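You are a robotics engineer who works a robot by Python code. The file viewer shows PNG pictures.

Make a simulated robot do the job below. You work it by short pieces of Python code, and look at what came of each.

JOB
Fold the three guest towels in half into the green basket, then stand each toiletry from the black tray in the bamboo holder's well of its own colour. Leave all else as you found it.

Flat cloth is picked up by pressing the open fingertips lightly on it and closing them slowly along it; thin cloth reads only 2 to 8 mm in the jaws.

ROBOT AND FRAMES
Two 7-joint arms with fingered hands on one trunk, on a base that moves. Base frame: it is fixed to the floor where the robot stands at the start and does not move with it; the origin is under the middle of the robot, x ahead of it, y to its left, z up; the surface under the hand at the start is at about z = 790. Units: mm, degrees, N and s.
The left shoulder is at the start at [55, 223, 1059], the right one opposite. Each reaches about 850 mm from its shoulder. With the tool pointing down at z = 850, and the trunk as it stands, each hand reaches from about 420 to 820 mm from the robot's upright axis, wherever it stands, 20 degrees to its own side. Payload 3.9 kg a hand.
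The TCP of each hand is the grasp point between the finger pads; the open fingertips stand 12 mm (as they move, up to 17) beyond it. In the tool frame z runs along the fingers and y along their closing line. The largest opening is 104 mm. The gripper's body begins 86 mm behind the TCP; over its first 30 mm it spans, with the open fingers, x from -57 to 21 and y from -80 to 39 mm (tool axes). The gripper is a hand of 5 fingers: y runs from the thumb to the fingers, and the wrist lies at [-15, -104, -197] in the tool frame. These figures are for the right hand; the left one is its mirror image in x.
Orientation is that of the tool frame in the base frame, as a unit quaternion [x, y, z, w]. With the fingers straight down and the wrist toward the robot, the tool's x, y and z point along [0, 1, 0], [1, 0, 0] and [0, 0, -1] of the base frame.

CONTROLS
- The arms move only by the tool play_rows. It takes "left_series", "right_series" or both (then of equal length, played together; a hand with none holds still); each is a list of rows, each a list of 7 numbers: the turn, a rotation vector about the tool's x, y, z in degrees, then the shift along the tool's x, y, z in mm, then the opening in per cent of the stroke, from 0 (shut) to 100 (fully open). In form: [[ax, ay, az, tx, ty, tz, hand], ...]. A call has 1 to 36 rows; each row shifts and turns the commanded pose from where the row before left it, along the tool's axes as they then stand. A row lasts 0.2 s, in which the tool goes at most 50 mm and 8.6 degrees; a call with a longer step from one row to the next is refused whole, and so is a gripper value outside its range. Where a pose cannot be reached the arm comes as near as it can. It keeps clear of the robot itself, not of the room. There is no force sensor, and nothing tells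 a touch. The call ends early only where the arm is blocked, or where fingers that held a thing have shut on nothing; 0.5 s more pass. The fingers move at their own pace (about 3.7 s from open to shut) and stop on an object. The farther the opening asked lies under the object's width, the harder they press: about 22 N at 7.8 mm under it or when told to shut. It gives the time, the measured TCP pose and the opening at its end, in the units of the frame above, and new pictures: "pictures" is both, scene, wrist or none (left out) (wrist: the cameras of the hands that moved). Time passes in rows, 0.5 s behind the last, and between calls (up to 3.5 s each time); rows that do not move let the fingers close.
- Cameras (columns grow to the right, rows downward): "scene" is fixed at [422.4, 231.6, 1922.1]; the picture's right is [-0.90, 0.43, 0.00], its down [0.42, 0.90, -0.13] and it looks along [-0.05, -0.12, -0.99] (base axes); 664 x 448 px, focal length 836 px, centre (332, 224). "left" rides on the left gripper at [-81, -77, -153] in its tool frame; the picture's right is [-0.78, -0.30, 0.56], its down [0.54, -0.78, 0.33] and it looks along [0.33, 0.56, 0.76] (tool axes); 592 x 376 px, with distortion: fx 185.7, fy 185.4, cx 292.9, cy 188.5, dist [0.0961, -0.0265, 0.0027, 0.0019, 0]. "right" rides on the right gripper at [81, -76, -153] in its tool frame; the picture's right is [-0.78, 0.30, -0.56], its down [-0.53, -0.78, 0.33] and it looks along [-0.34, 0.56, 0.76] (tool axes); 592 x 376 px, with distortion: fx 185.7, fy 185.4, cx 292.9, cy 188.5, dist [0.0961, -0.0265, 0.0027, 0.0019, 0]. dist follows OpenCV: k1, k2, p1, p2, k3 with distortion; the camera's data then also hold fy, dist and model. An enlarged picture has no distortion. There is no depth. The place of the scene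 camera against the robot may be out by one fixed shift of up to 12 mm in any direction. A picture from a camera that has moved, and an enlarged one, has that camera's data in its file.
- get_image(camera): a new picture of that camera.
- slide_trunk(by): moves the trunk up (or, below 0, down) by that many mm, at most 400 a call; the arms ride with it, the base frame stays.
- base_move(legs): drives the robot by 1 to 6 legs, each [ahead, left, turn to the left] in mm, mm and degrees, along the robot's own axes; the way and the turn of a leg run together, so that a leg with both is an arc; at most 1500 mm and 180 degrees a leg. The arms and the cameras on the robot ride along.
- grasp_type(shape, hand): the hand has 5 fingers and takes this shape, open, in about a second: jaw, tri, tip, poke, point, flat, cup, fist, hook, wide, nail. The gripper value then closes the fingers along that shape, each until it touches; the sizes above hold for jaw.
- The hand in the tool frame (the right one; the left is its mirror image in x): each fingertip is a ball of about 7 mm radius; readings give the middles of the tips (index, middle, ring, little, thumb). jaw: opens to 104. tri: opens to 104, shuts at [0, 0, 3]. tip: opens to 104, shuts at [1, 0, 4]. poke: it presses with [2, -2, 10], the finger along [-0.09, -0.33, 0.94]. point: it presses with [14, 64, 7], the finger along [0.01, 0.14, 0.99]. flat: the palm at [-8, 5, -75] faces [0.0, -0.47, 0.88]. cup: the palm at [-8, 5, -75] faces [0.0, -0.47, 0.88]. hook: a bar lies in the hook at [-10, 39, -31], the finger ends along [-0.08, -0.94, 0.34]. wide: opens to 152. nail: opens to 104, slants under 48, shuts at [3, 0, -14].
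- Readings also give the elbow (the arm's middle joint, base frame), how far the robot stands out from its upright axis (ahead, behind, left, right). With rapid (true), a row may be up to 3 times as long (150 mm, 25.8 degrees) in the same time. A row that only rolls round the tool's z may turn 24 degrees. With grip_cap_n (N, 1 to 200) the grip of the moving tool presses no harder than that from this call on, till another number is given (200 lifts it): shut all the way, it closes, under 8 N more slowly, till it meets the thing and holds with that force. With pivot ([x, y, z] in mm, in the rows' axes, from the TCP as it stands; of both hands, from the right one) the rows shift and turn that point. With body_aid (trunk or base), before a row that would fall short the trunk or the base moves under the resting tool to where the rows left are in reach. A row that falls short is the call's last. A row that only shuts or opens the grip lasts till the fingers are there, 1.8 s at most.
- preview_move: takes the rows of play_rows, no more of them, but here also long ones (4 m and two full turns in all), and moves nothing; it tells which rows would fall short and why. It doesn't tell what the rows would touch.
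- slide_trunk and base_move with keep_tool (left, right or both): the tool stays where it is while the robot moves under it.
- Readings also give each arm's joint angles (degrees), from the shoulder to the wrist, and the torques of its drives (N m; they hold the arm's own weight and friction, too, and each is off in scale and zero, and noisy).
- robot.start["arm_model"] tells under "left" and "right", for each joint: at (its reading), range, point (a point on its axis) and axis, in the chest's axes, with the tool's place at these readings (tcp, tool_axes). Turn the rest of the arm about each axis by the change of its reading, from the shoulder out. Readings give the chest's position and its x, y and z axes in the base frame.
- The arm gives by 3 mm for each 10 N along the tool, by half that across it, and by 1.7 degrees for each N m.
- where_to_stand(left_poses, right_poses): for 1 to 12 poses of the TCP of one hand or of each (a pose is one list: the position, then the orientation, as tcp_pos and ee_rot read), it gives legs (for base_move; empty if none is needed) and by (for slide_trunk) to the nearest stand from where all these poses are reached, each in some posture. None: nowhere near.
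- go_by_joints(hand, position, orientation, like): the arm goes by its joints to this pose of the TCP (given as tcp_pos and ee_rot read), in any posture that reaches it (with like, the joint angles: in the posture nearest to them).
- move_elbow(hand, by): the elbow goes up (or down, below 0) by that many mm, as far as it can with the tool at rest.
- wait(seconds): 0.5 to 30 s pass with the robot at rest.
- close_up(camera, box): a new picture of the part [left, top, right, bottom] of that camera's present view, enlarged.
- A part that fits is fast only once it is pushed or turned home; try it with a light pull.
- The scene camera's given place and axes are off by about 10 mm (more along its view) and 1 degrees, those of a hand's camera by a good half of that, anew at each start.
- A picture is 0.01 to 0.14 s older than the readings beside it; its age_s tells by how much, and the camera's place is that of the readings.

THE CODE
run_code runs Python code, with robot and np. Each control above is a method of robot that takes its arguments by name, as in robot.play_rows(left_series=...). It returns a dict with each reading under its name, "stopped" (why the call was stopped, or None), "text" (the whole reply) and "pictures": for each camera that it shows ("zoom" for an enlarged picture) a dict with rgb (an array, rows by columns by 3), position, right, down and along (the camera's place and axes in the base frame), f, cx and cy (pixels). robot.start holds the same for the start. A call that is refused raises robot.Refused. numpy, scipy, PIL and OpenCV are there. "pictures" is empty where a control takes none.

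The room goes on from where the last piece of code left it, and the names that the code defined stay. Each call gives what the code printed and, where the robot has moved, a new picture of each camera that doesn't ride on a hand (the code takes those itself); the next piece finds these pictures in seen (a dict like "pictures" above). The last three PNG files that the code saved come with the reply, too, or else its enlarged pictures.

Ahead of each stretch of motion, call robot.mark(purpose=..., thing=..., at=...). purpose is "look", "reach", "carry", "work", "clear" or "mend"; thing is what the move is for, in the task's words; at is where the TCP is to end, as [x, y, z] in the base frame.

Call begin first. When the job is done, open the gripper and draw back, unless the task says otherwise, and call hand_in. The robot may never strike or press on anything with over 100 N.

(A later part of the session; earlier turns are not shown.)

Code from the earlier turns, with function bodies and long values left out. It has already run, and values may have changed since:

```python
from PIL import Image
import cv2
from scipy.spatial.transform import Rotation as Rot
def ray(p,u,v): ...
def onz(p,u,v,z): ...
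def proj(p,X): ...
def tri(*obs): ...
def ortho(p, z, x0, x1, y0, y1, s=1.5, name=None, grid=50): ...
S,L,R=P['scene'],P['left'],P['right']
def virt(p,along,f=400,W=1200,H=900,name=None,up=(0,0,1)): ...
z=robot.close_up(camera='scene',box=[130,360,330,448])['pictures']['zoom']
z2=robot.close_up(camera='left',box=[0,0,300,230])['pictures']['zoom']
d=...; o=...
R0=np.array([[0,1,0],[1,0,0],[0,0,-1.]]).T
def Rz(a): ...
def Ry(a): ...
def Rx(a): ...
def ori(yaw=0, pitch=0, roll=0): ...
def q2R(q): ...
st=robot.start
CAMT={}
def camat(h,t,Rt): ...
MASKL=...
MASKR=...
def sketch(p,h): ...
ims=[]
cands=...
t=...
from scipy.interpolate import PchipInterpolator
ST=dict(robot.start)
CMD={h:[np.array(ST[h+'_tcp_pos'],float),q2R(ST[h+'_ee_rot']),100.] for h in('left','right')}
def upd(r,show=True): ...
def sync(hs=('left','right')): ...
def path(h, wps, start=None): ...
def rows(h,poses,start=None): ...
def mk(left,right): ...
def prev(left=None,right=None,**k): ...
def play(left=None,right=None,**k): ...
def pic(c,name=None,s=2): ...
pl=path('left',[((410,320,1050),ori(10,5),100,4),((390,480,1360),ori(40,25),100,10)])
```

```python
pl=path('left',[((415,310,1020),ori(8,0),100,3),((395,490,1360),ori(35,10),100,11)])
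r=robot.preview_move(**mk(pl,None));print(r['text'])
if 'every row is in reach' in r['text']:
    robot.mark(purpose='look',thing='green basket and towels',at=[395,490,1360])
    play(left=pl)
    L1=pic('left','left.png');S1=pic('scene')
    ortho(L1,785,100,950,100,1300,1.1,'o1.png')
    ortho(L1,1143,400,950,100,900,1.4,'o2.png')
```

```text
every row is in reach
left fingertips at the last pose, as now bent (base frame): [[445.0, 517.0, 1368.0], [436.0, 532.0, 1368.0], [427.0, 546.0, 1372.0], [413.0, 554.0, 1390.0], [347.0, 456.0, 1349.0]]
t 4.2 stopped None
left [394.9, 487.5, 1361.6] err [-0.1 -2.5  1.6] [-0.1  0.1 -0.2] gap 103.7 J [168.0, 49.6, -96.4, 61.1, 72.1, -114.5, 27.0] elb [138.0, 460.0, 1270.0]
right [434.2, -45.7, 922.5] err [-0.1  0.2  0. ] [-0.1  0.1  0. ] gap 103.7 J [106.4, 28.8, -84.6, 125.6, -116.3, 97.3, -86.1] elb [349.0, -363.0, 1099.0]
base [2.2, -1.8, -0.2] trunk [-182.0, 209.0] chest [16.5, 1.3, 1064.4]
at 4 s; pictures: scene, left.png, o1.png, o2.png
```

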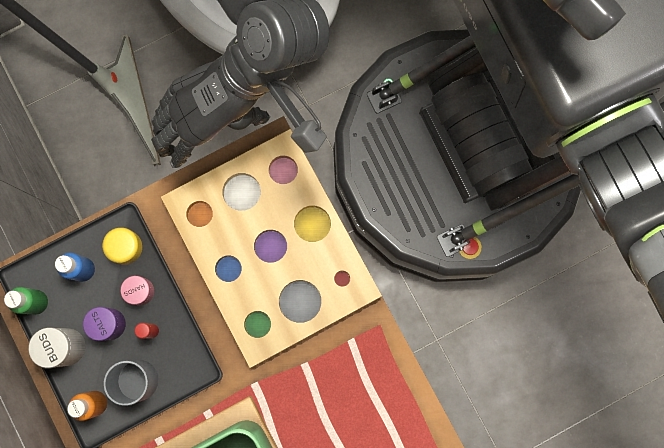

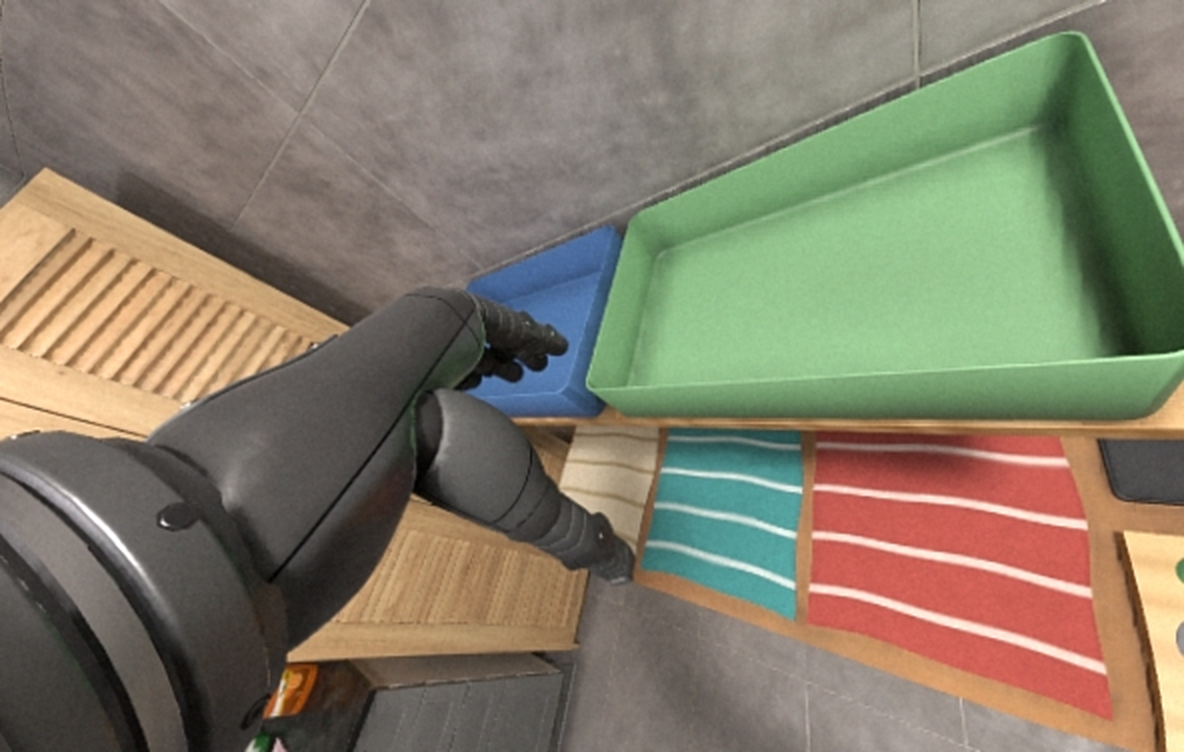

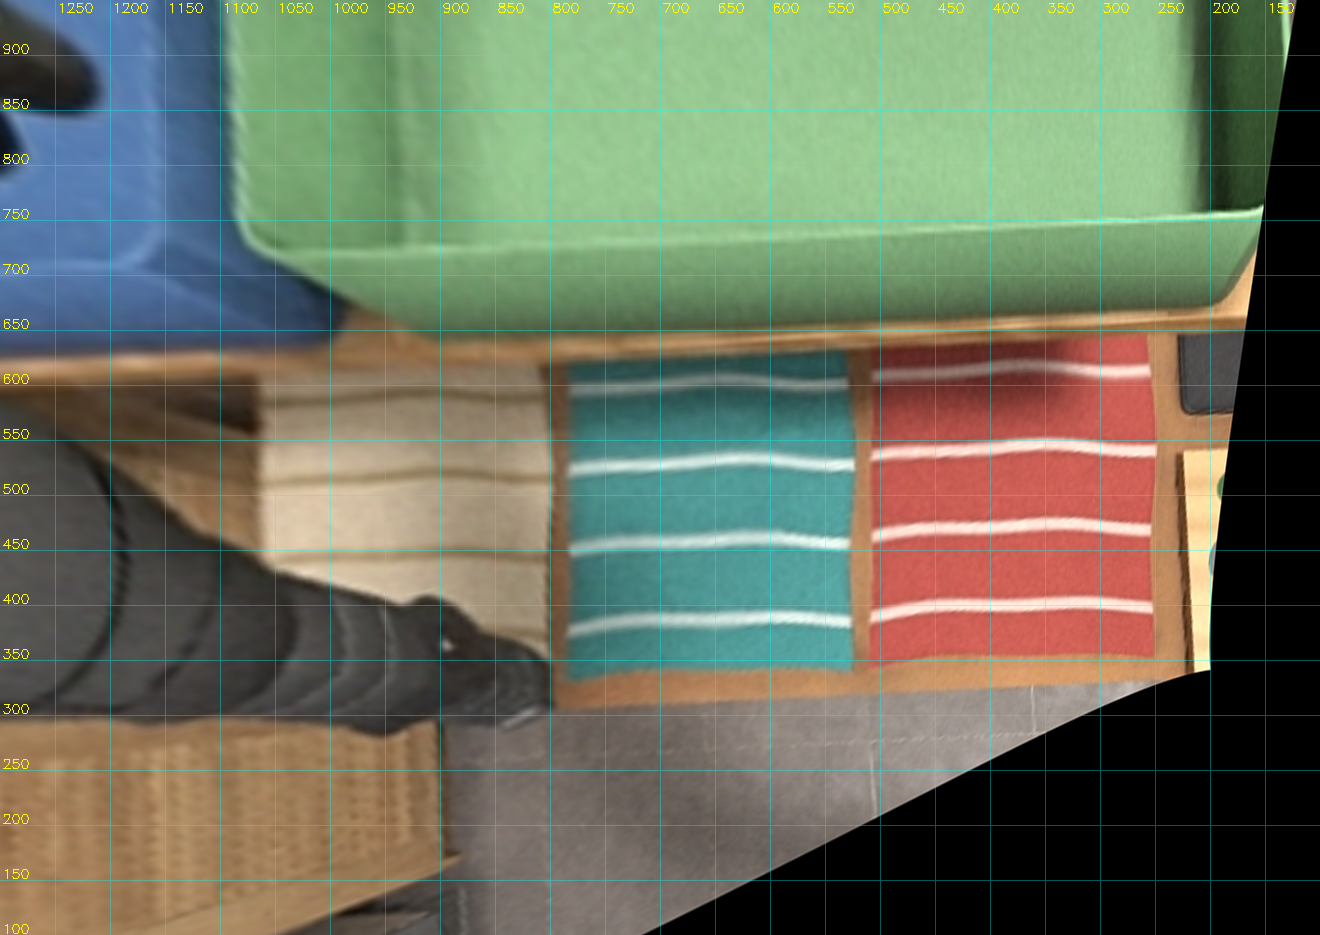

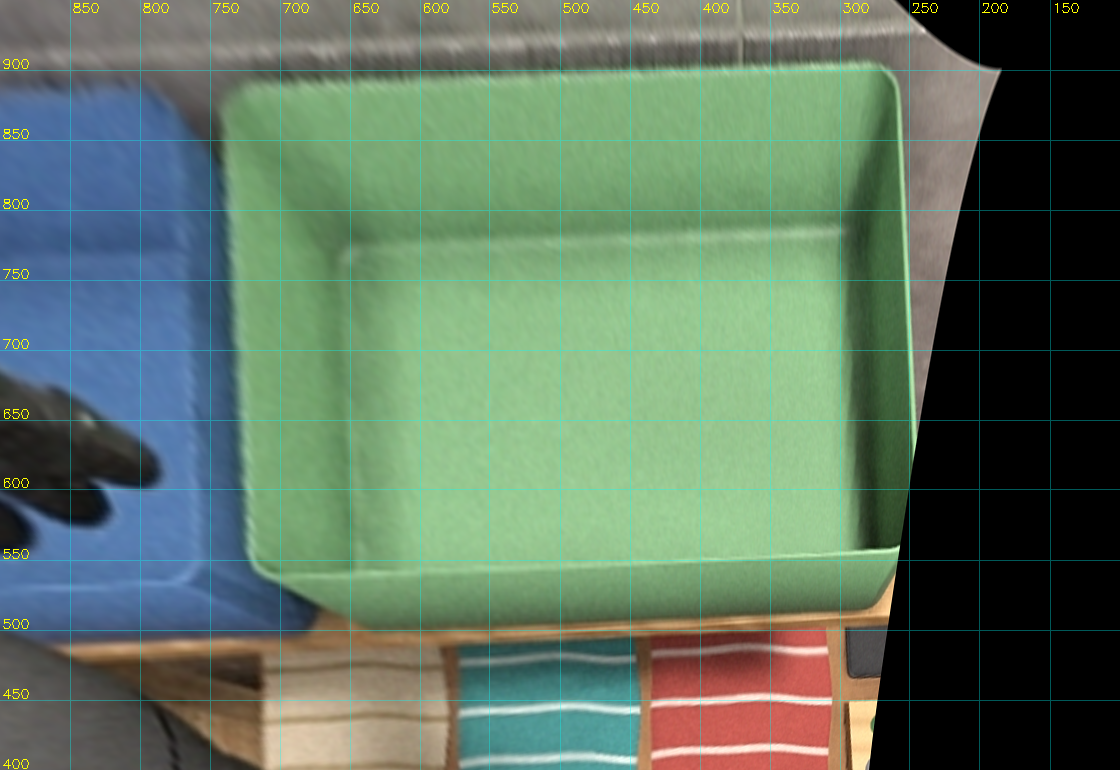

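```python
print(L1['position'])
ortho(L1,0,-700,800,300,2200,0.6,'o1.png',grid=100)
V=virt(L1,(0,1,-0.7),name='v.png',f=450)
for zz in [1205,1215,1225]:
    print(zz,[onz(L1,u/2,v/2,zz).round(0).tolist() for u,v in [(1075,32),(640,211),(587,385),(1180,350),(900,372),(860,115),(1130,140),(608,300)]])
    print('   scene',[onz(z,*uv,zz).round(0).tolist() for uv in [(440,447),(205,447),(360,383)]])
ortho(S1,785,300,850,-100,500,2,'o2.png')
```

```text
[ 358.5  362.6 1499.3]
1205 [[801.0, 280.0, 1205.0], [795.0, 658.0, 1205.0], [512.0, 654.0, 1205.0], [525.0, 276.0, 1205.0], [517.0, 378.0, 1205.0], [804.0, 410.0, 1205.0], [675.0, 272.0, 1205.0], [638.0, 664.0, 1205.0]]
   scene [[516.0, 293.0, 1205.0], [569.0, 268.0, 1205.0], [527.0, 270.0, 1205.0]]
1215 [[786.0, 283.0, 1215.0], [780.0, 648.0, 1215.0], [507.0, 644.0, 1215.0], [519.0, 279.0, 1215.0], [511.0, 378.0, 1215.0], [789.0, 408.0, 1215.0], [664.0, 275.0, 1215.0], [629.0, 654.0, 1215.0]]
   scene [[514.0, 292.0, 1215.0], [567.0, 268.0, 1215.0], [526.0, 270.0, 1215.0]]
1225 [[771.0, 286.0, 1225.0], [765.0, 638.0, 1225.0], [501.0, 634.0, 1225.0], [513.0, 282.0, 1225.0], [506.0, 377.0, 1225.0], [774.0, 406.0, 1225.0], [653.0, 278.0, 1225.0], [619.0, 644.0, 1225.0]]
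   scene [[513.0, 292.0, 1225.0], [565.0, 267.0, 1225.0], [524.0, 269.0, 1225.0]]
at 4 s; pictures: o1.png, v.png, o2.png
```

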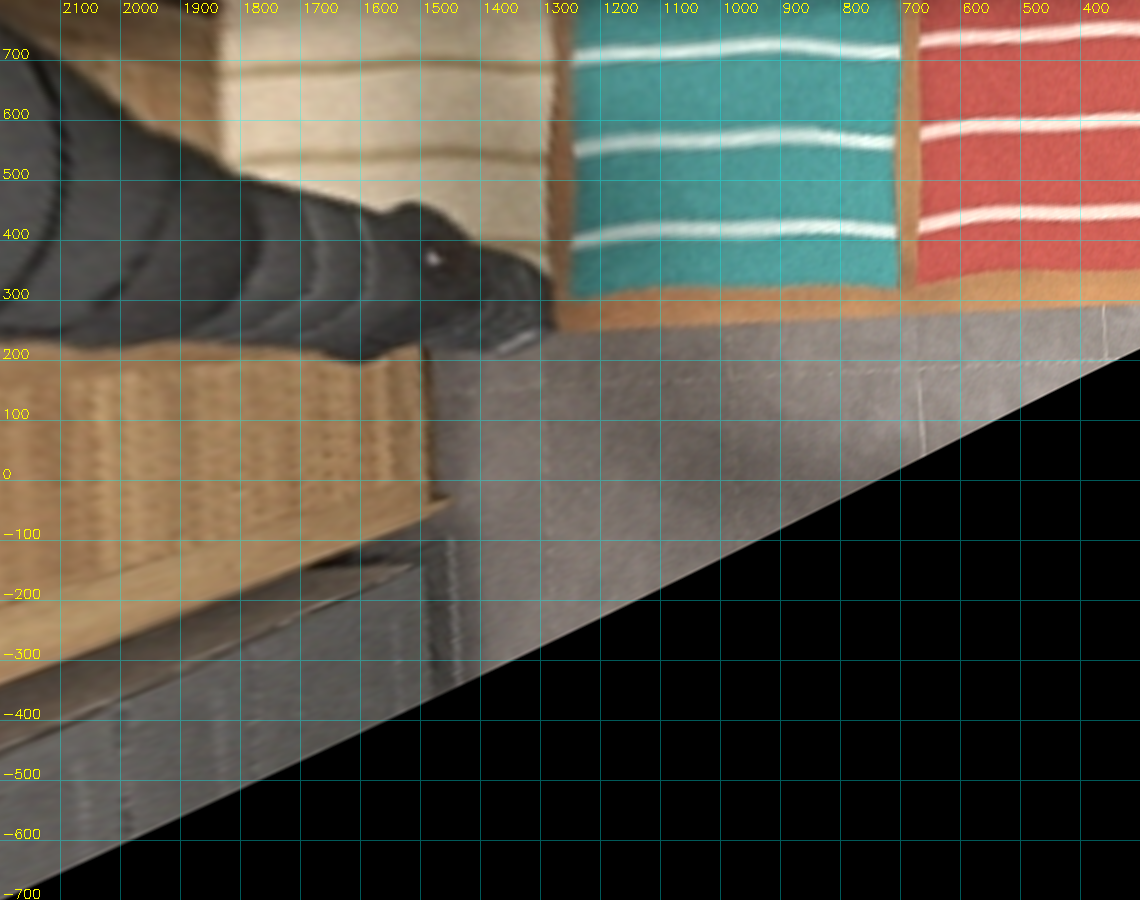

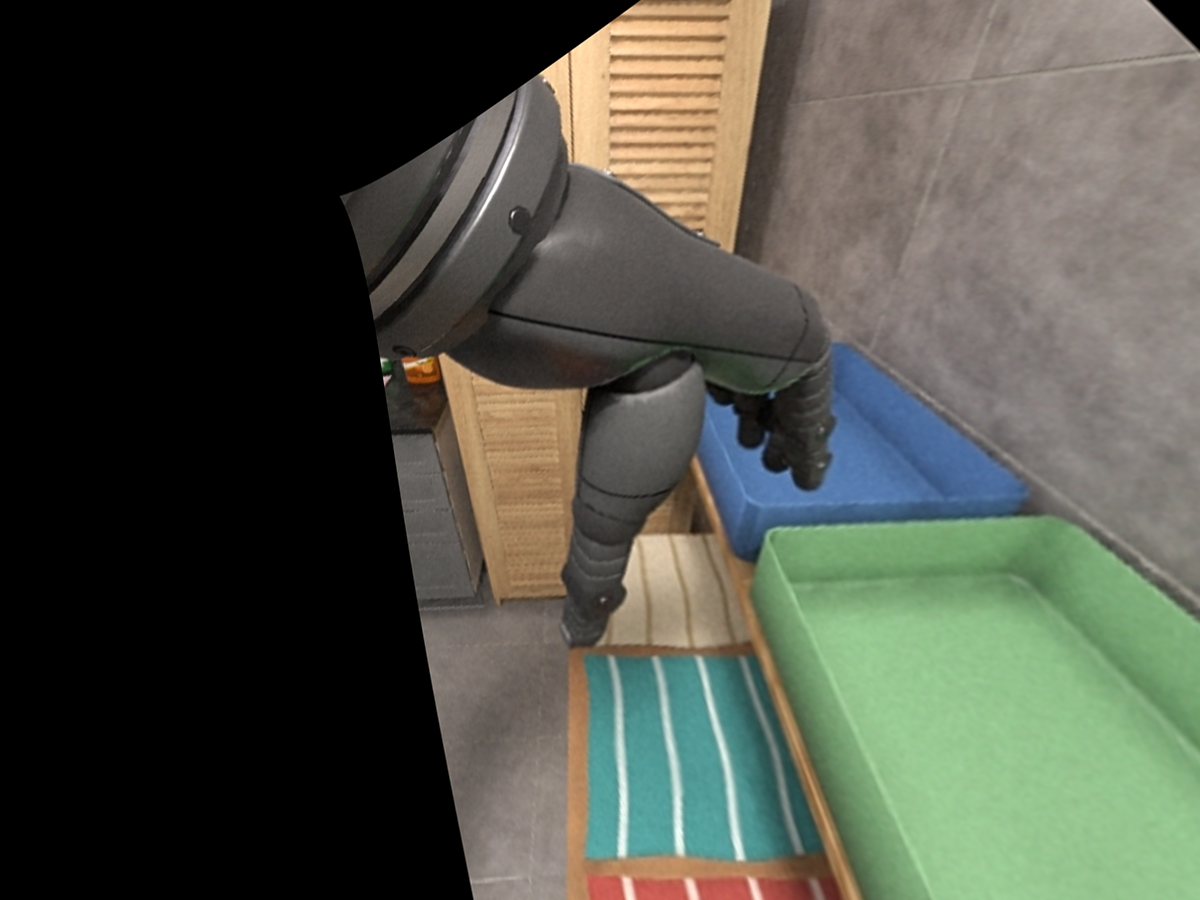

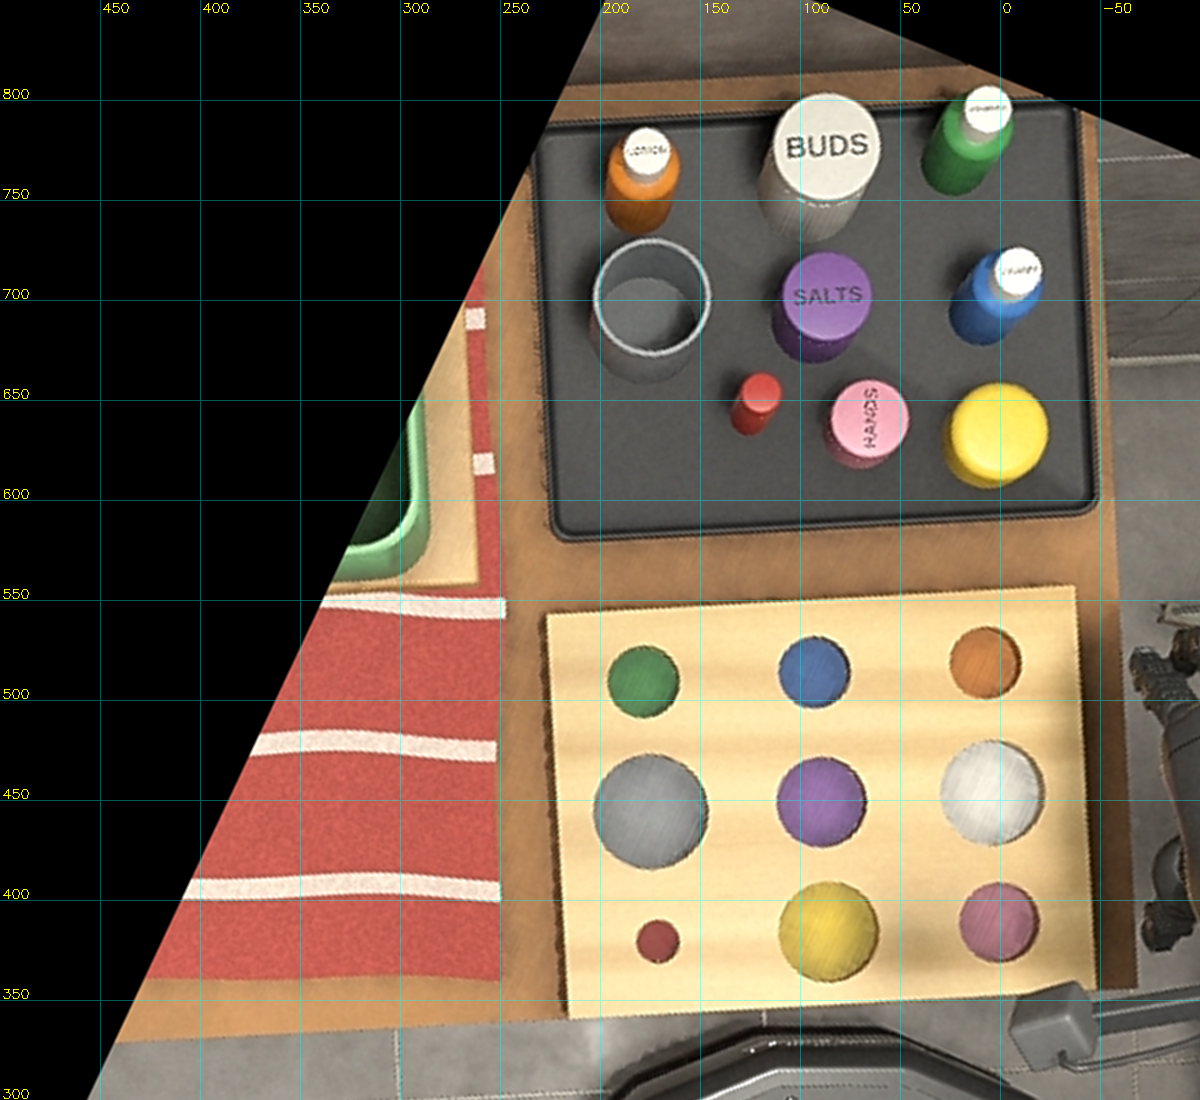

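```python
def Q(Rm): return Rot.from_matrix(Rm).as_quat().tolist()
ROLL=7
def two(c,sep=195,yaw=0,pitch=2,roll=ROLL):
    c=np.array(c,float);d=Rz(yaw)@np.array([0,sep/2,0])
    return {'left':(c+d,Rz(yaw)@Ry(-pitch)@Rx(-roll)@R0),'right':(c-d,Rz(yaw)@Ry(-pitch)@Rx(roll)@R0)}
T=two((540,380,800))
for h in T: print(h,camat(h,*T[h])['position'])
keys=[((540,380,800),2),((430,400,1040),20),((430,440,1300),30),((600,465,1400),30),((740,465,1310),25),((610,465,1180),22)]
lp=[list(two(c,pitch=p)['left'][0])+Q(two(c,pitch=p)['left'][1]) for c,p in keys]
rp=[list(two(c,pitch=p)['right'][0])+Q(two(c,pitch=p)['right'][1]) for c,p in keys]
r=robot.where_to_stand(left_poses=[[float(v) for v in x] for x in lp],right_poses=[[float(v) for v in x] for x in rp]);print(r['text'])
AM=robot.start['arm_model']
def fk(h,q):
    m=AM[h];Rm=np.eye(3);t=np.zeros(3);pts=[]
    for i in range(7):
        a=np.array(m['axis'][i]);a=a/np.linalg.norm(a);p=np.array(m['point'][i]);pts.append(Rm@p+t)
        Ri=Rot.from_rotvec(a*np.radians(q[i]-m['at'][i])).as_matrix()
        t=t+Rm@(p-Ri@p);Rm=Rm@Ri
    return Rm@np.array(m['tcp'])+t,Rm@np.array(m['tool_axes']).T,np.array(pts)
def chest(): return np.array(ST['chest position']),np.array(ST['chest axes']).T
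cp,cR=chest();p,Rm,pts=fk('left',ST['left_joint angles']);print(cp+cR@p,ST['left_tcp_pos'],(cp+pts@cR.T).round(0))
from scipy.optimize import least_squares
def ik(h,pos,Rt,q0,ch=None,w=0.02):
    cp,cR=ch or chest();rg=np.array(AM[h]['range']);mid=rg.mean(1);hw=(rg[:,1]-rg[:,0])/2
    def f(q):
        p,Rm,_=fk(h,q)
        return np.r_[cp+cR@p-pos,3*Rot.from_matrix(cR@Rm@Rt.T).as_rotvec(degrees=True),w*(q-q0),1.0*((q-mid)/hw)**6]
    s=least_squares(f,np.clip(q0,rg[:,0]+1,rg[:,1]-1),bounds=(rg[:,0],rg[:,1]))
    return s.x,np.linalg.norm(s.fun[:6]),cp+cR@fk(h,s.x)[2][3]
for nm,ch in [('now',(np.array([-15,420,1064.]),cR)),('+120',(np.array([-30,420,1185.]),Ry(4))),('+200',(np.array([-50,420,1265.]),Ry(0)))]:
    print(nm)
    for h in('left','right'):
        q=np.array(robot.start[h+'_joint angles'])
        for c,p in keys:
            q,e,el=ik(h,*two(c,pitch=p)[h],q,ch);print(' ',h,c,q.round(0),round(e,1),el.round(0))
```

```text
left [458.65115109 415.45852777 959.10339564]
right [457.71308674 345.70097351 957.80713182]
legs: [[0.0, 450.0, 0.0]]
by: 200.0
[ 392.39576579  486.26923164 1363.47830751] [394.9, 487.5, 1361.6] [[  54.  154. 1059.]
 [  54.  223. 1059.]
 [  77.  298. 1118.]
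 [ 138.  460. 1270.]
 [ 181.  461. 1359.]
 [ 271.  420. 1540.]
 [ 304.  443. 1502.]]
now
  left (540, 380, 800) [ 72.  28. -67. 101.  35. -81.  67.] 0.0 [291. 780. 930.]
  left (430, 400, 1040) [ 102.   36.  -63.  132.   52. -103.   84.] 0.0 [ 298.  819. 1081.]
  left (430, 440, 1300) [ 134.   34.  -58.  103.   69. -102.   62.] 0.0 [ 247.  813. 1226.]
  left (600, 465, 1400) [139.  14. -63.  42.  63. -81.  27.] 0.0 [ 262.  705. 1274.]
  left (740, 465, 1310) [132.  -1. -60.   7.  62. -59.  10.] 20.8 [ 292.  622. 1245.]
  left (610, 465, 1180) [132.  -4. -60.   2.  65. -86.   6.] 83.4 [ 291.  604. 1243.]
  right (540, 380, 800) [  92.   43.  -93.  105. -132.   63. -104.] 0.0 [ 273.  -14. 1026.]
  right (430, 400, 1040) [ 118.   48.  -81.  134. -121.   88.  -93.] 0.0 [ 242.  -35. 1139.]
  right (430, 440, 1300) [ 143.   31.  -71.  101. -106.   94. -111.] 0.0 [ 226.   41. 1265.]
  right (600, 465, 1400) [ 144.    3.  -75.   33. -109.   76. -147.] 0.1 [ 250.  199. 1296.]
  right (740, 465, 1310) [ 132.   -8.  -77.    7. -106.   55. -160.] 28.6 [ 288.  261. 1240.]
  right (610, 465, 1180) [ 127.   23.  -84.   79. -114.   74. -119.] 0.0 [ 295.   88. 1207.]
+120
  left (540, 380, 800) [ 56.  25. -71.  88.  25. -65.  67.] 0.0 [ 254.  764. 1003.]
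  left (430, 400, 1040) [ 71.  36. -65. 135.  26. -98.  79.] 0.0 [ 264.  822. 1085.]
  left (430, 440, 1300) [ 108.   39.  -53.  123.   57. -103.   70.] 0.0 [ 263.  834. 1258.]
  left (600, 465, 1400) [115.  26. -57.  75.  54. -83.  41.] 0.0 [ 285.  773. 1301.]
  left (740, 465, 1310) [111.  10. -59.  34.  54. -62.  23.] 0.0 [ 317.  684. 1286.]
  left (610, 465, 1180) [ 91.  36. -61.  95.  46. -77.  54.] 0.0 [ 284.  820. 1181.]
  right (540, 380, 800) [  77.   38. -101.   92. -145.   50.  -98.] 0.0 [ 267.   12. 1099.]
  right (430, 400, 1040) [  97.   49.  -92.  138. -146.   83.  -86.] 0.0 [ 238.  -38. 1192.]
  right (430, 440, 1300) [ 126.   37.  -75.  121. -117.   92.  -98.] 0.0 [ 237.   13. 1331.]
  right (600, 465, 1400) [ 127.   18.  -78.   70. -117.   75. -126.] 0.0 [ 272.  111. 1358.]
  right (740, 465, 1310) [ 117.   -2.  -78.   21. -112.   56. -152.] 0.1 [ 307.  229. 1313.]
  right (610, 465, 1180) [ 107.   26.  -84.   90. -129.   71. -110.] 0.0 [ 302.   68. 1254.]
+200
  left (540, 380, 800) [ 48.  19. -73.  72.  20. -52.  66.] 0.0 [ 227.  732. 1060.]
  left (430, 400, 1040) [ 52.  36. -66. 129.  11. -88.  75.] 0.0 [ 209.  822. 1103.]
  left (430, 440, 1300) [  86.   39.  -51.  130.   43. -101.   69.] 0.0 [ 252.  837. 1262.]
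  left (600, 465, 1400) [ 97.  29. -52.  84.  45. -81.  44.] 0.0 [ 279.  785. 1315.]
  left (740, 465, 1310) [ 95.  13. -55.  42.  46. -58.  26.] 0.0 [ 309.  698. 1309.]
  left (610, 465, 1180) [ 73.  34. -56.  94.  36. -72.  52.] 0.0 [ 261.  811. 1197.]
  right (540, 380, 800) [  66.   30. -103.   76. -150.   39.  -96.] 0.0 [ 253.   48. 1140.]
  right (430, 400, 1040) [  81.   48.  -97.  131. -162.   77.  -83.] 0.0 [ 219.  -33. 1225.]
  right (430, 440, 1300) [ 111.   39.  -80.  128. -129.   89.  -92.] 0.0 [ 236.    5. 1365.]
  right (600, 465, 1400) [ 114.   22.  -80.   79. -125.   71. -118.] 0.0 [ 270.   90. 1396.]
  right (740, 465, 1310) [ 105.    3.  -81.   33. -118.   51. -142.] 0.0 [ 305.  199. 1351.]
  right (610, 465, 1180) [  95.   26.  -87.   90. -138.   65. -105.] 0.0 [ 289.   68. 1292.]
at 4 s; pictures: scene
```

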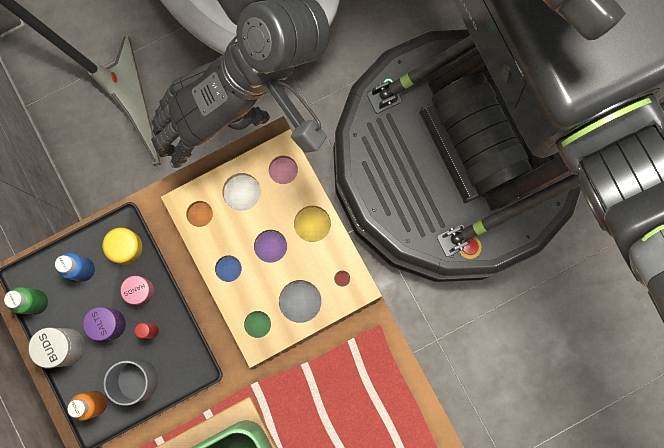

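```python
from scipy.ndimage import map_coordinates
def samp(p,X):
    uv=proj(p,X.reshape(-1,3));im=p['rgb'].astype(float)
    o=np.stack([map_coordinates(im[...,k],[uv[:,1],uv[:,0]],order=1,cval=np.nan) for k in range(3)],-1)
    return o.reshape(*X.shape[:-1],3)
def fitcirc(p,c,r,z,win=7,it=3,dbg=None):
    c=np.array(c,float);th=np.linspace(0,2*np.pi,72,endpoint=False);U=np.stack([np.cos(th),np.sin(th)],1)
    for k in range(it):
        w=win if k==0 else 4.
        rs=r+np.arange(-w,w+.01,.25)
        XY=c+U[:,None,:]*rs[None,:,None];X=np.concatenate([XY,np.full((*XY.shape[:2],1),z)],-1)
        I=samp(p,X);out=I[:,-4:].mean(1);D=np.linalg.norm(I-out[:,None],axis=2)
        pts=[]
        for i in range(len(th)):
            d=D[i]
            if np.isnan(d).any() or np.nanmax(d)<25: continue
            # outermost half-height crossing
            m=d.max();j=np.where(d>m/2)[0].max()
            if j>=len(rs)-1: continue
            pts.append(c+U[i]*(rs[j]+.25*(d[j]-m/2)/(d[j]-d[j+1])))
        pts=np.array(pts)
        if len(pts)<30: return None
        s=least_squares(lambda x:np.linalg.norm(pts-x[:2],axis=1)-x[2],[*c,r],loss='soft_l1',f_scale=.3)
        c,r=s.x[:2],s.x[2]
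    return c,r,float(np.median(np.abs(s.fun))),len(pts)
W0={'green':(509,178,17.5),'blue':(514,93,17.5),'orange':(519,7,17.5),'grey':(444,175,28.5),'purple':(449,89,22),'white':(454,4,25.5),'red':(379,171,10.5),'yellow':(384,86,24.5),'pink':(389,1,19.5)}
ZH=805
WS={}
for k,(x,y,r) in W0.items():
    u=proj(S1,[x,y,785])[0];c=onz(S1,*u,ZH);WS[k]=(c[0],c[1],r*.98)
OBS=[]  # (view,name,uv)
VIEWS={'S':('scene',S1),'L':('left',L),'R':('right',R),'L1':('left',L1)}
for vn,off in(('S',(0,0)),('L',(-4,-2)),('R',(-18,3))):
    p=VIEWS[vn][1]
    for k,(x,y,r) in WS.items():
        f=fitcirc(p,(x+off[0],y+off[1]),r,ZH)
        if f is None: print(vn,k,None);continue
        print(vn,k,f[0].round(1),round(f[1],1),round(f[2],2),f[3])
        if f[2]<.5 and f[3]>55: OBS.append((vn,'w_'+k,proj(p,[*f[0],ZH])[0]))
```

```text
S green [507.5 179.1] 17.8 0.1 72
S blue [512.1  95.1] 17.7 0.13 72
S orange [516.8  11.1] 17.7 0.12 72
S grey [443.6 175.5] 28.3 0.14 72
S purple [448.4  91.6] 22.2 0.1 72
S white [453.    7.7] 25.9 0.14 72
S red [379.9 172. ] 10.6 0.11 72
S yellow [384.6  88.2] 24.8 0.15 72
S pink [389.2   4.3] 19.7 0.1 72
L green [505.9 177. ] 18.2 0.08 72
L blue [510.2  91. ] 18.1 0.08 72
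L orange [514.7   5. ] 18.2 0.1 72
L grey [440.3 173.6] 29.1 0.09 72
L purple [444.8  87.7] 22.8 0.09 72
L white [449.3   1.8] 26.4 0.07 43
L red [375.  170.1] 10.9 0.06 72
L yellow [379.6  84.4] 25.3 0.1 60
L pink None
R green [491.2 180.6] 17.9 0.07 72
R blue [495.6  95.3] 17.8 0.07 72
R orange [499.9  10.1] 18.0 0.08 72
R grey [426.4 177.2] 28.7 0.07 61
R purple [430.8  91.9] 22.6 0.08 72
R white [435.2   6.6] 26.3 0.12 72
R red None
R yellow [365.9  88.4] 25.3 0.08 72
R pink [370.4   3.1] 20.2 0.09 72
at 4 s; pictures: none, as the robot has not moved
```

```python
robot.mark(purpose='reach',thing='red guest towel',at=[540,380,800])
r=robot.base_move(legs=[[-15,430,3.2]]);upd(r);sync()
print(r['text'])
L2=pic('left','left.png');R2=pic('right','right.png')
```

```text
t 7.5 stopped None
left [339.0, 942.2, 1360.9] err [-56.  452.2   0.9] [-0.2  0.1  3.2] gap 103.7 J [168.0, 49.7, -96.4, 61.0, 72.1, -114.4, 26.9] elb [84.0, 898.0, 1270.0]
right [409.2, 410.9, 922.4] err [-2.510e+01  4.568e+02 -1.000e-01] [-0.2  0.   3.3] gap 103.7 J [106.4, 28.7, -84.6, 125.6, -116.3, 97.3, -86.1] elb [342.0, 88.0, 1099.0]
base [-25.5, 429.5, 3.4] trunk [-182.0, 209.0] chest [-10.5, 433.8, 1064.4]
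clock: 7.5
left_tcp_pos: [339.0, 942.2, 1360.9]
left_ee_rot: [0.435, 0.896, 0.076, 0.038]
left_finger_gap: 103.7
left_shape: jaw
left_fingertips: [[-5.4, 57.8, 3.0], [9.9, 59.1, 3.7], [27.8, 59.8, -0.7], [43.3, 56.5, -18.9], [0.1, -58.8, 2.3]]
left_joint angles: [168.0, 49.7, -96.4, 61.0, 72.1, -114.4, 26.9]
left_joint torques: [8.01, -9.38, 4.1, 0.32, -0.34, 0.78, 0.02]
left_elbow: [84.0, 898.0, 1270.0]
right_tcp_pos: [409.2, 410.9, 922.4]
right_ee_rot: [0.686, 0.727, -0.002, 0.0]
right_finger_gap: 103.7
right_shape: jaw
right_fingertips: [[6.5, 57.6, 3.3], [-10.8, 58.9, 3.9], [-27.9, 58.9, -0.6], [-42.6, 57.4, -19.1], [0.3, -58.6, 1.9]]
right_joint angles: [106.4, 28.7, -84.6, 125.6, -116.3, 97.3, -86.1]
right_joint torques: [13.25, 0.92, 6.35, -0.75, -0.73, 0.08, 0.0]
right_elbow: [342.0, 88.0, 1099.0]
trunk travel left (down, up): [-182.0, 209.0]
robot x, y, heading: [-25.5, 429.5, 3.4]
stands out: [510.0, 420.0, 560.0, 420.0]
chest position: [-10.5, 433.8, 1064.4]
chest axes: [[0.9859, 0.0568, -0.1573], [-0.0578, 0.9983, -0.002], [0.1569, 0.011, 0.9875]]
at 8 s; pictures: scene, left.png, right.png
```

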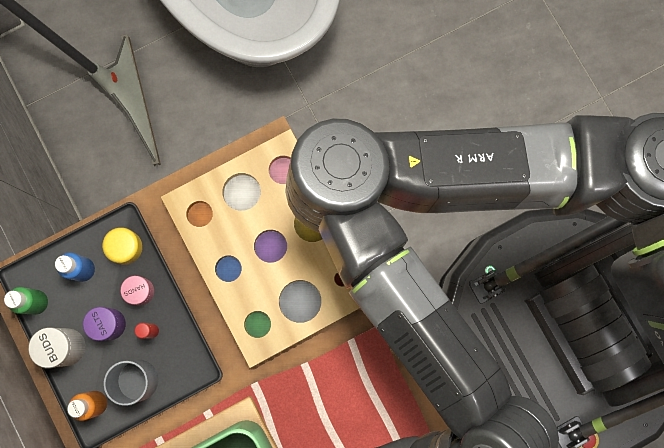

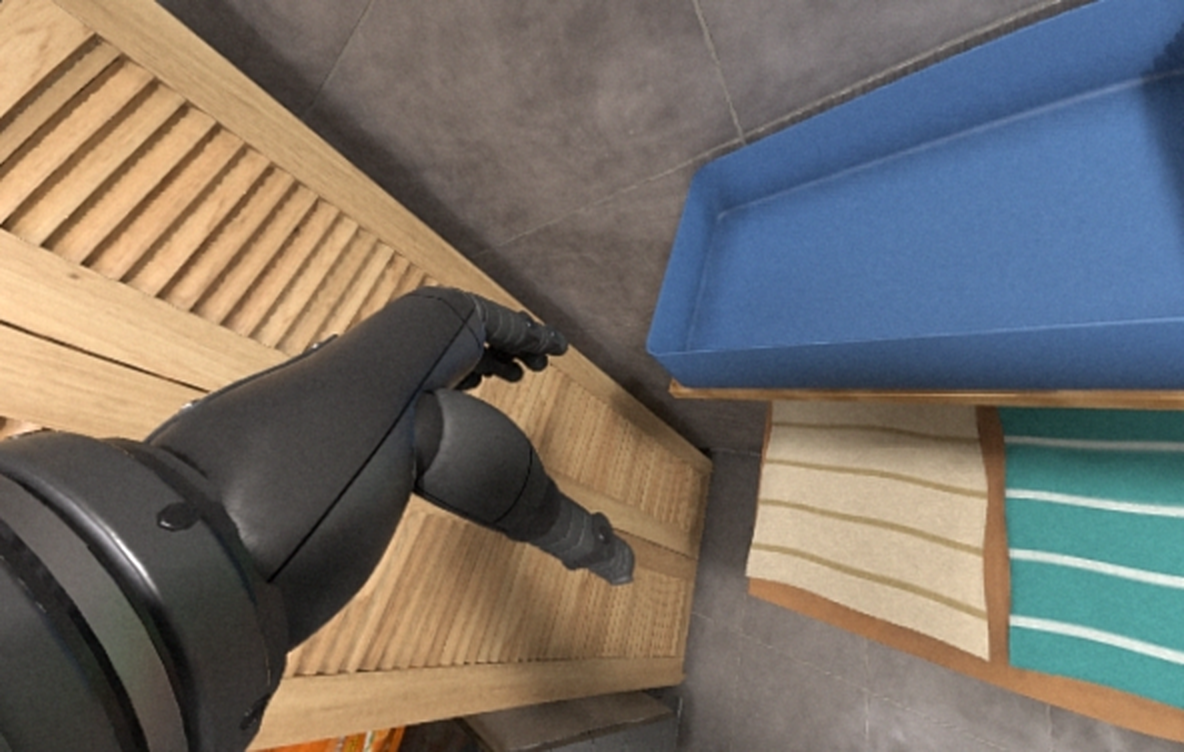

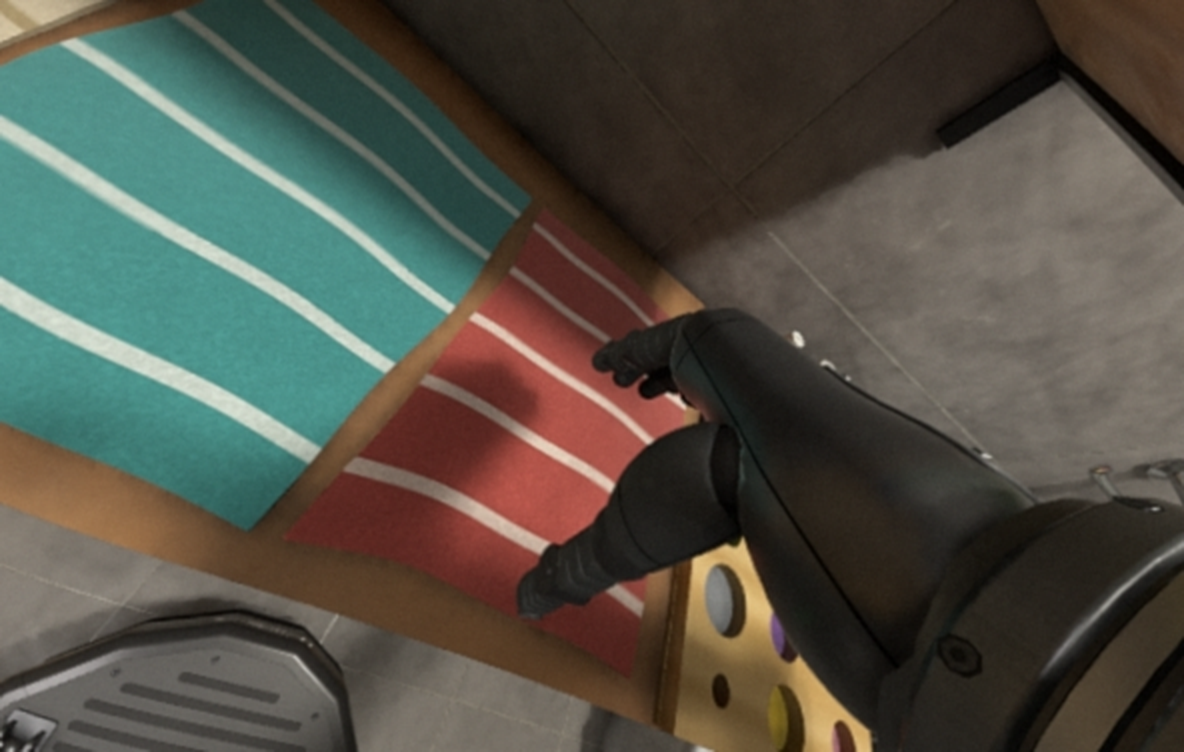

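```python
ortho(R2,785,280,780,200,850,2,'o1.png')
ortho(L2,785,260,660,550,1150,2,'o2.png')
ortho(L1,785,280,680,200,850,2,'o3.png')
```

```text
at 8 s; pictures: o1.png, o2.png, o3.png
```

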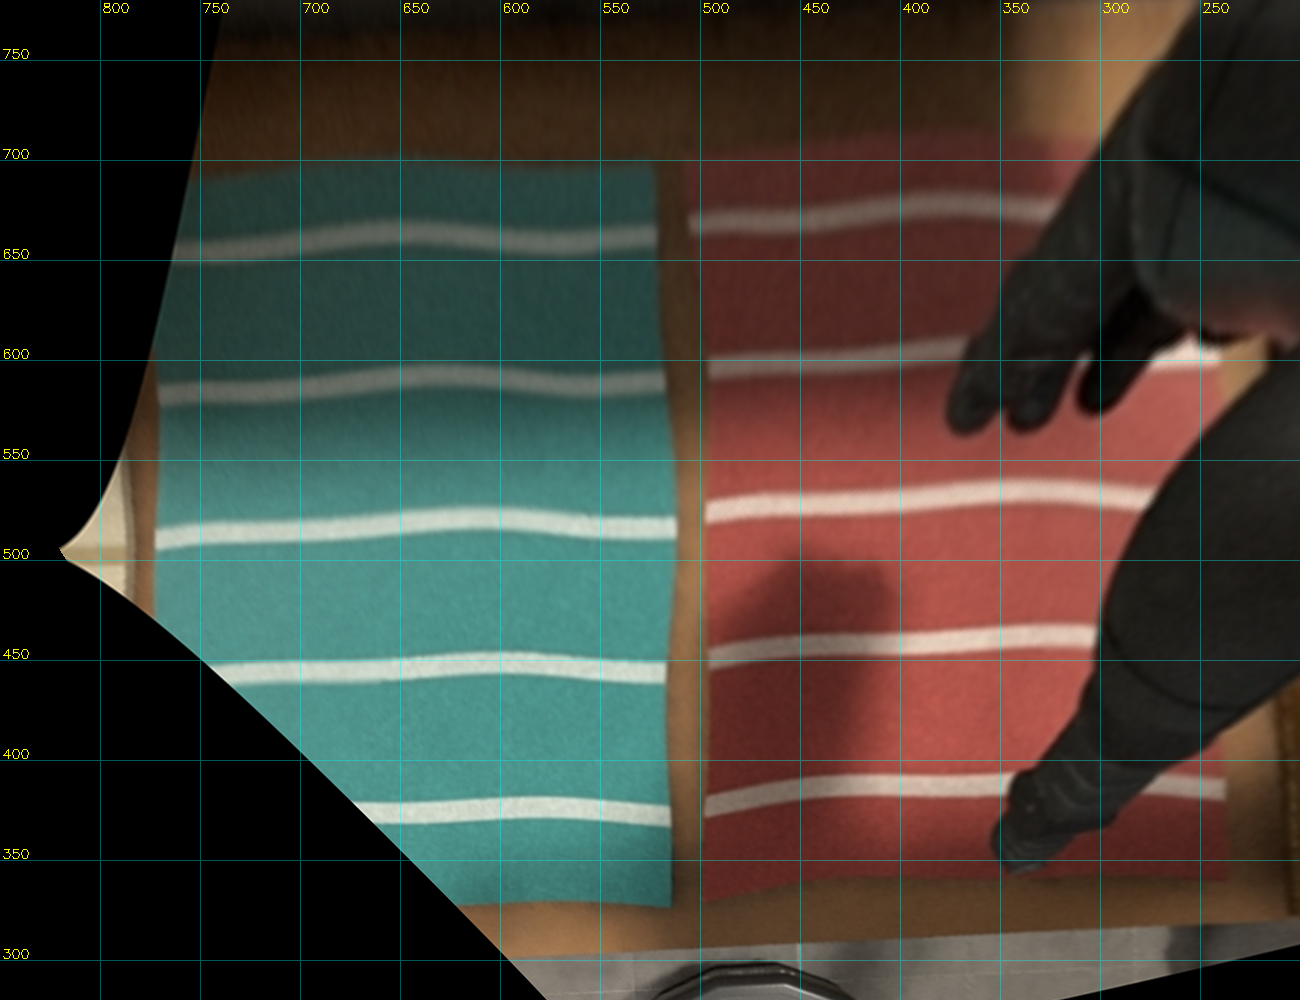

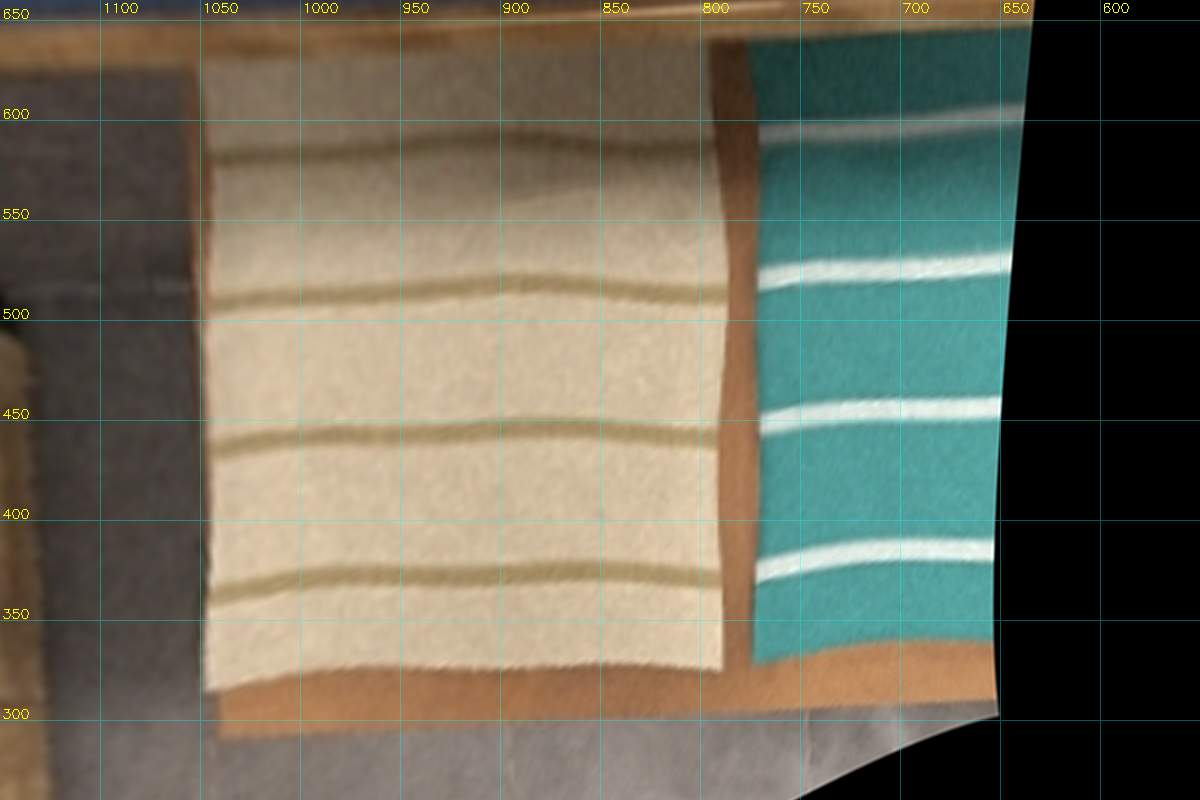

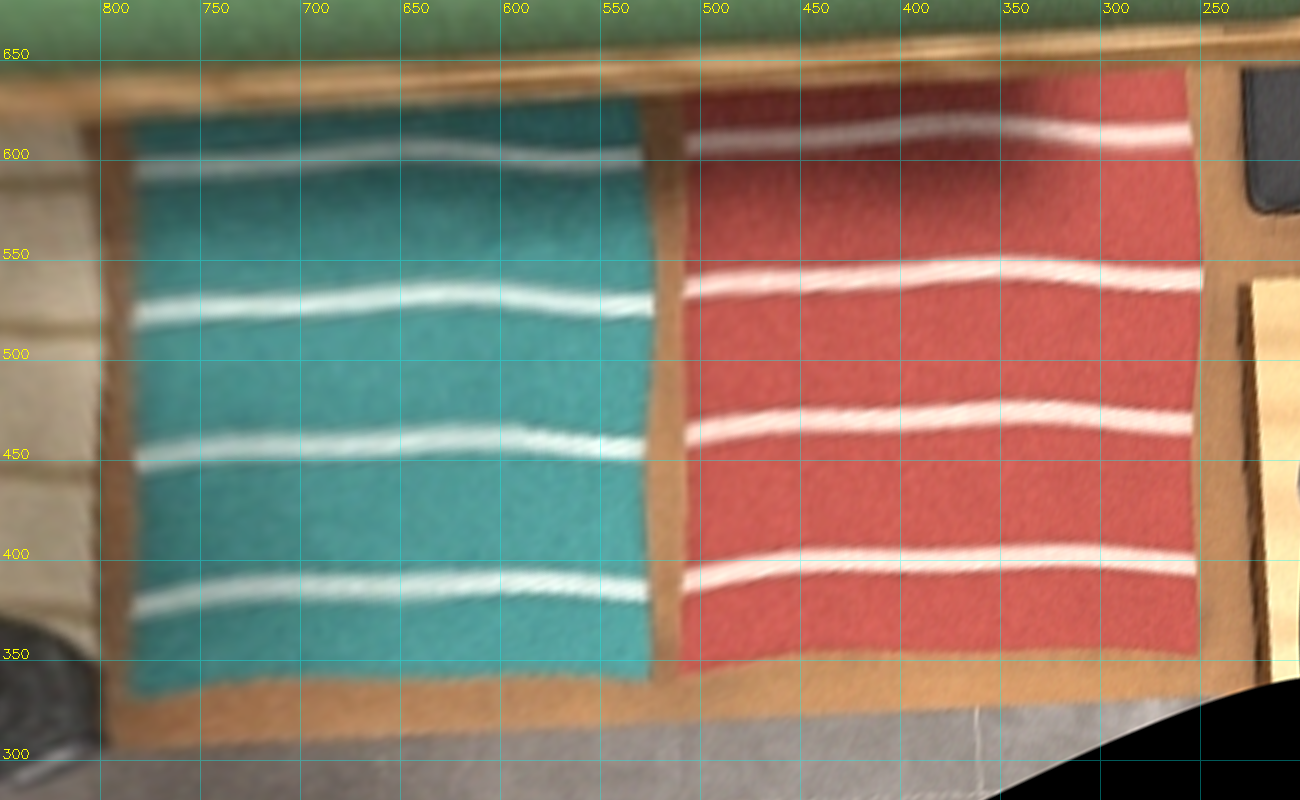

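```python
VIEWS.update({'L2':('left',L2),'R2':('right',R2)})
def addo(vn,x1,y1,s,z,d):
    for k,(c,r) in d.items(): OBS.append((vn,k,proj(VIEWS[vn][1],[x1-(r+.5)/s,y1-(c+.5)/s,z])[0]))
addo('R2',780,850,2,785,dict(r1r=(1225,790),r0r=(1227,879),r1l=(705,808),r2l=(709,660),r3l=(706,513),r4l=(709,369),r0l=(702,902),t0r=(672,908),t1r=(670,816),t2r=(666,673),t3r=(676,528),t4r=(665,382),t3l=(156,540),t4l=(159,396)))
addo('L1',680,850,2,785,dict(r1r=(1195,565),r0r=(1196,654),r2r=(1192,424),r3r=(1202,279),r4r=(1190,134),r1l=(682,583),r2l=(685,436),r3l=(684,290),r4l=(686,145),r0l=(680,676),t0r=(651,682),t1r=(648,591),t2r=(643,448),t3r=(654,304),t4r=(642,159),t1l=(133,608),t2l=(136,462),t3l=(134,317),t4l=(136,173),t0l=(130,698)))
addo('L2',660,1150,2,785,dict(t1l=(756,573),t2l=(760,426),t3l=(758,281),t4l=(760,136),t0l=(753,664)))
addo('S',850,500,2,785,dict(r0r=(499,980),r1r=(500,892),r2r=(496,752),r3r=(506,608),r4r=(494,464)))
addo('L',950,750,1.4,790,dict(r0r=(702,833),r1r=(701,770),r2r=(698,671),r3r=(706,569),r4r=(697,466),r5r=(691,364),r6r=(689,312),r1l=(341,781),r2l=(343,680),t1r=(317,789),t2r=(312,689),t3r=(319,587)))
addo('R',950,650,1.4,790,dict(r3r=(565,591),r4r=(558,492),r5r=(552,391),r6r=(552,343)))
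CAL={c:np.zeros(6) for c in('scene','left','right')}
def corr(p,d):
    # d: rotvec (deg) and shift (mm) in camera axes
    M=np.stack([p['right'],p['down'],p['along']],1);u,_,vt=np.linalg.svd(M);M=u@vt
    M2=M@Rot.from_rotvec(d[:3],degrees=True).as_matrix()
    q=dict(p);q['right'],q['down'],q['along']=M2.T;q['position']=p['position']+M@d[3:6];return q
BASEV={'L2':1,'R2':1}
def BA(verbose=True):
    names=sorted({o[1] for o in OBS});vns=sorted({o[0] for o in OBS});cams=['scene','left','right']
    grp=lambda n:0 if n.startswith('w_') else 1
    X0=[]
    for n in names:
        o=[o for o in OBS if o[1]==n][0];X0.append(onz(VIEWS[o[0]][1],*o[2],[812,790][grp(n)])[:2])
    nb=max(BASEV.values());nv=len(vns)
    by={vn:(np.array([names.index(o[1]) for o in OBS if o[0]==vn]),np.array([o[2] for o in OBS if o[0]==vn])) for vn in vns}
    G=np.array([grp(n) for n in names])
    def un(x):
        C=x[:18].reshape(3,6);Z=x[18:20];B=x[20:20+3*nb].reshape(-1,3);E=x[20+3*nb:20+3*nb+6*nv].reshape(-1,6);XY=x[20+3*nb+6*nv:].reshape(-1,2)
        return C,Z,B,E,np.c_[XY,Z[G]]
    def f(x):
        C,Z,B,E,X=un(x);res=[]
        for j,vn in enumerate(vns):
            c,p=VIEWS[vn];q=corr(corr(p,C[cams.index(c)]),E[j]);idx,uv=by[vn]
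            Xi=X[idx]
            if vn in BASEV:
                b=B[BASEV[vn]-1];Xi=(Xi-p['position'])@Rz(b[2]).T+p['position']+[b[0],b[1],0]
            sg=np.where(G[idx]==0,.12,.4)[:,None]
            res.append(((proj(q,Xi)-uv)/sg).ravel())
        pr=C/np.array([[.6]*3+[8]*3,[.4]*3+[3.5]*3,[.4]*3+[3.5]*3])
        return np.concatenate(res+[pr.ravel(),(B/[2,2,.15]).ravel(),(E/([.08]*3+[.5]*3)).ravel()])
    x0=np.r_[np.zeros(18),812,790,np.zeros(3*nb+6*nv),np.array(X0).ravel()]
    s=least_squares(f,x0,loss='soft_l1',f_scale=2);C,Z,B,E,X=un(s.x)
    cov=np.linalg.inv(s.jac.T@s.jac);sd=np.sqrt(np.diag(cov))
    for i,c in enumerate(cams): CAL[c]=C[i]
    if verbose:
        print('rms',np.sqrt(np.mean(s.fun**2)).round(2),'Z',Z.round(1),'sd',sd[18:20].round(1),'xy sd',sd[-2:].round(1));print(C.round(2));print(sd[:18].reshape(3,6).round(2));print('B',B.round(2))
    return dict(zip(names,X)),Z
PT,ZZ=BA()
for k,v in PT.items(): print(k,v.round(1))
```

```text
rms 0.37 Z [814.1 795.3] sd [3. 3.] xy sd [2.1 2.2]
[[ 0.26  0.52 -0.1  -0.57 -4.11  3.7 ]
 [-0.4   0.26 -0.07  4.14  3.99 -2.21]
 [ 0.33  0.03 -0.04  3.81 -3.26  2.59]]
[[0.31 0.31 0.2  5.86 5.93 4.01]
 [0.17 0.14 0.15 2.19 2.47 2.48]
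 [0.16 0.16 0.16 2.59 2.27 2.37]]
B [[-0.42 -0.83  0.02]]
r0l [335.5 497.9 795.3]
r0r [346.9 244.6 795.3]
r1l [381.4 496.6 795.3]
r1r [390.7 245.  795.3]
r2l [452.9 495.  795.3]
r2r [459.9 247.  795.3]
r3l [524.4 496.5 795.3]
r3r [531.1 242.2 795.3]
r4l [594.9 495.3 795.3]
r4r [601.9 248.1 795.3]
r5r [673.2 252.6 795.3]
r6r [708.  253.2 795.3]
t0l [323.  765.9 795.3]
t0r [332.5 512.4 795.3]
t1l [367.5 764.6 795.3]
t1r [377.  513.5 795.3]
t2l [439.4 762.9 795.3]
t2r [446.5 515.9 795.3]
t3l [510.6 764.  795.3]
t3r [517.2 511.1 795.3]
t4l [581.1 763.2 795.3]
t4r [588.3 516.7 795.3]
w_blue [498.2  92.2 814.1]
w_green [493.6 175.2 814.1]
w_grey [430.5 171.6 814.1]
w_orange [502.8   9.2 814.1]
w_pink [376.7   2.2 814.1]
w_purple [435.1  88.6 814.1]
w_red [367.4 168.  814.1]
w_white [439.7   5.7 814.1]
w_yellow [372.1  85.1 814.1]
at 8 s; pictures: none, as the robot has not moved
```

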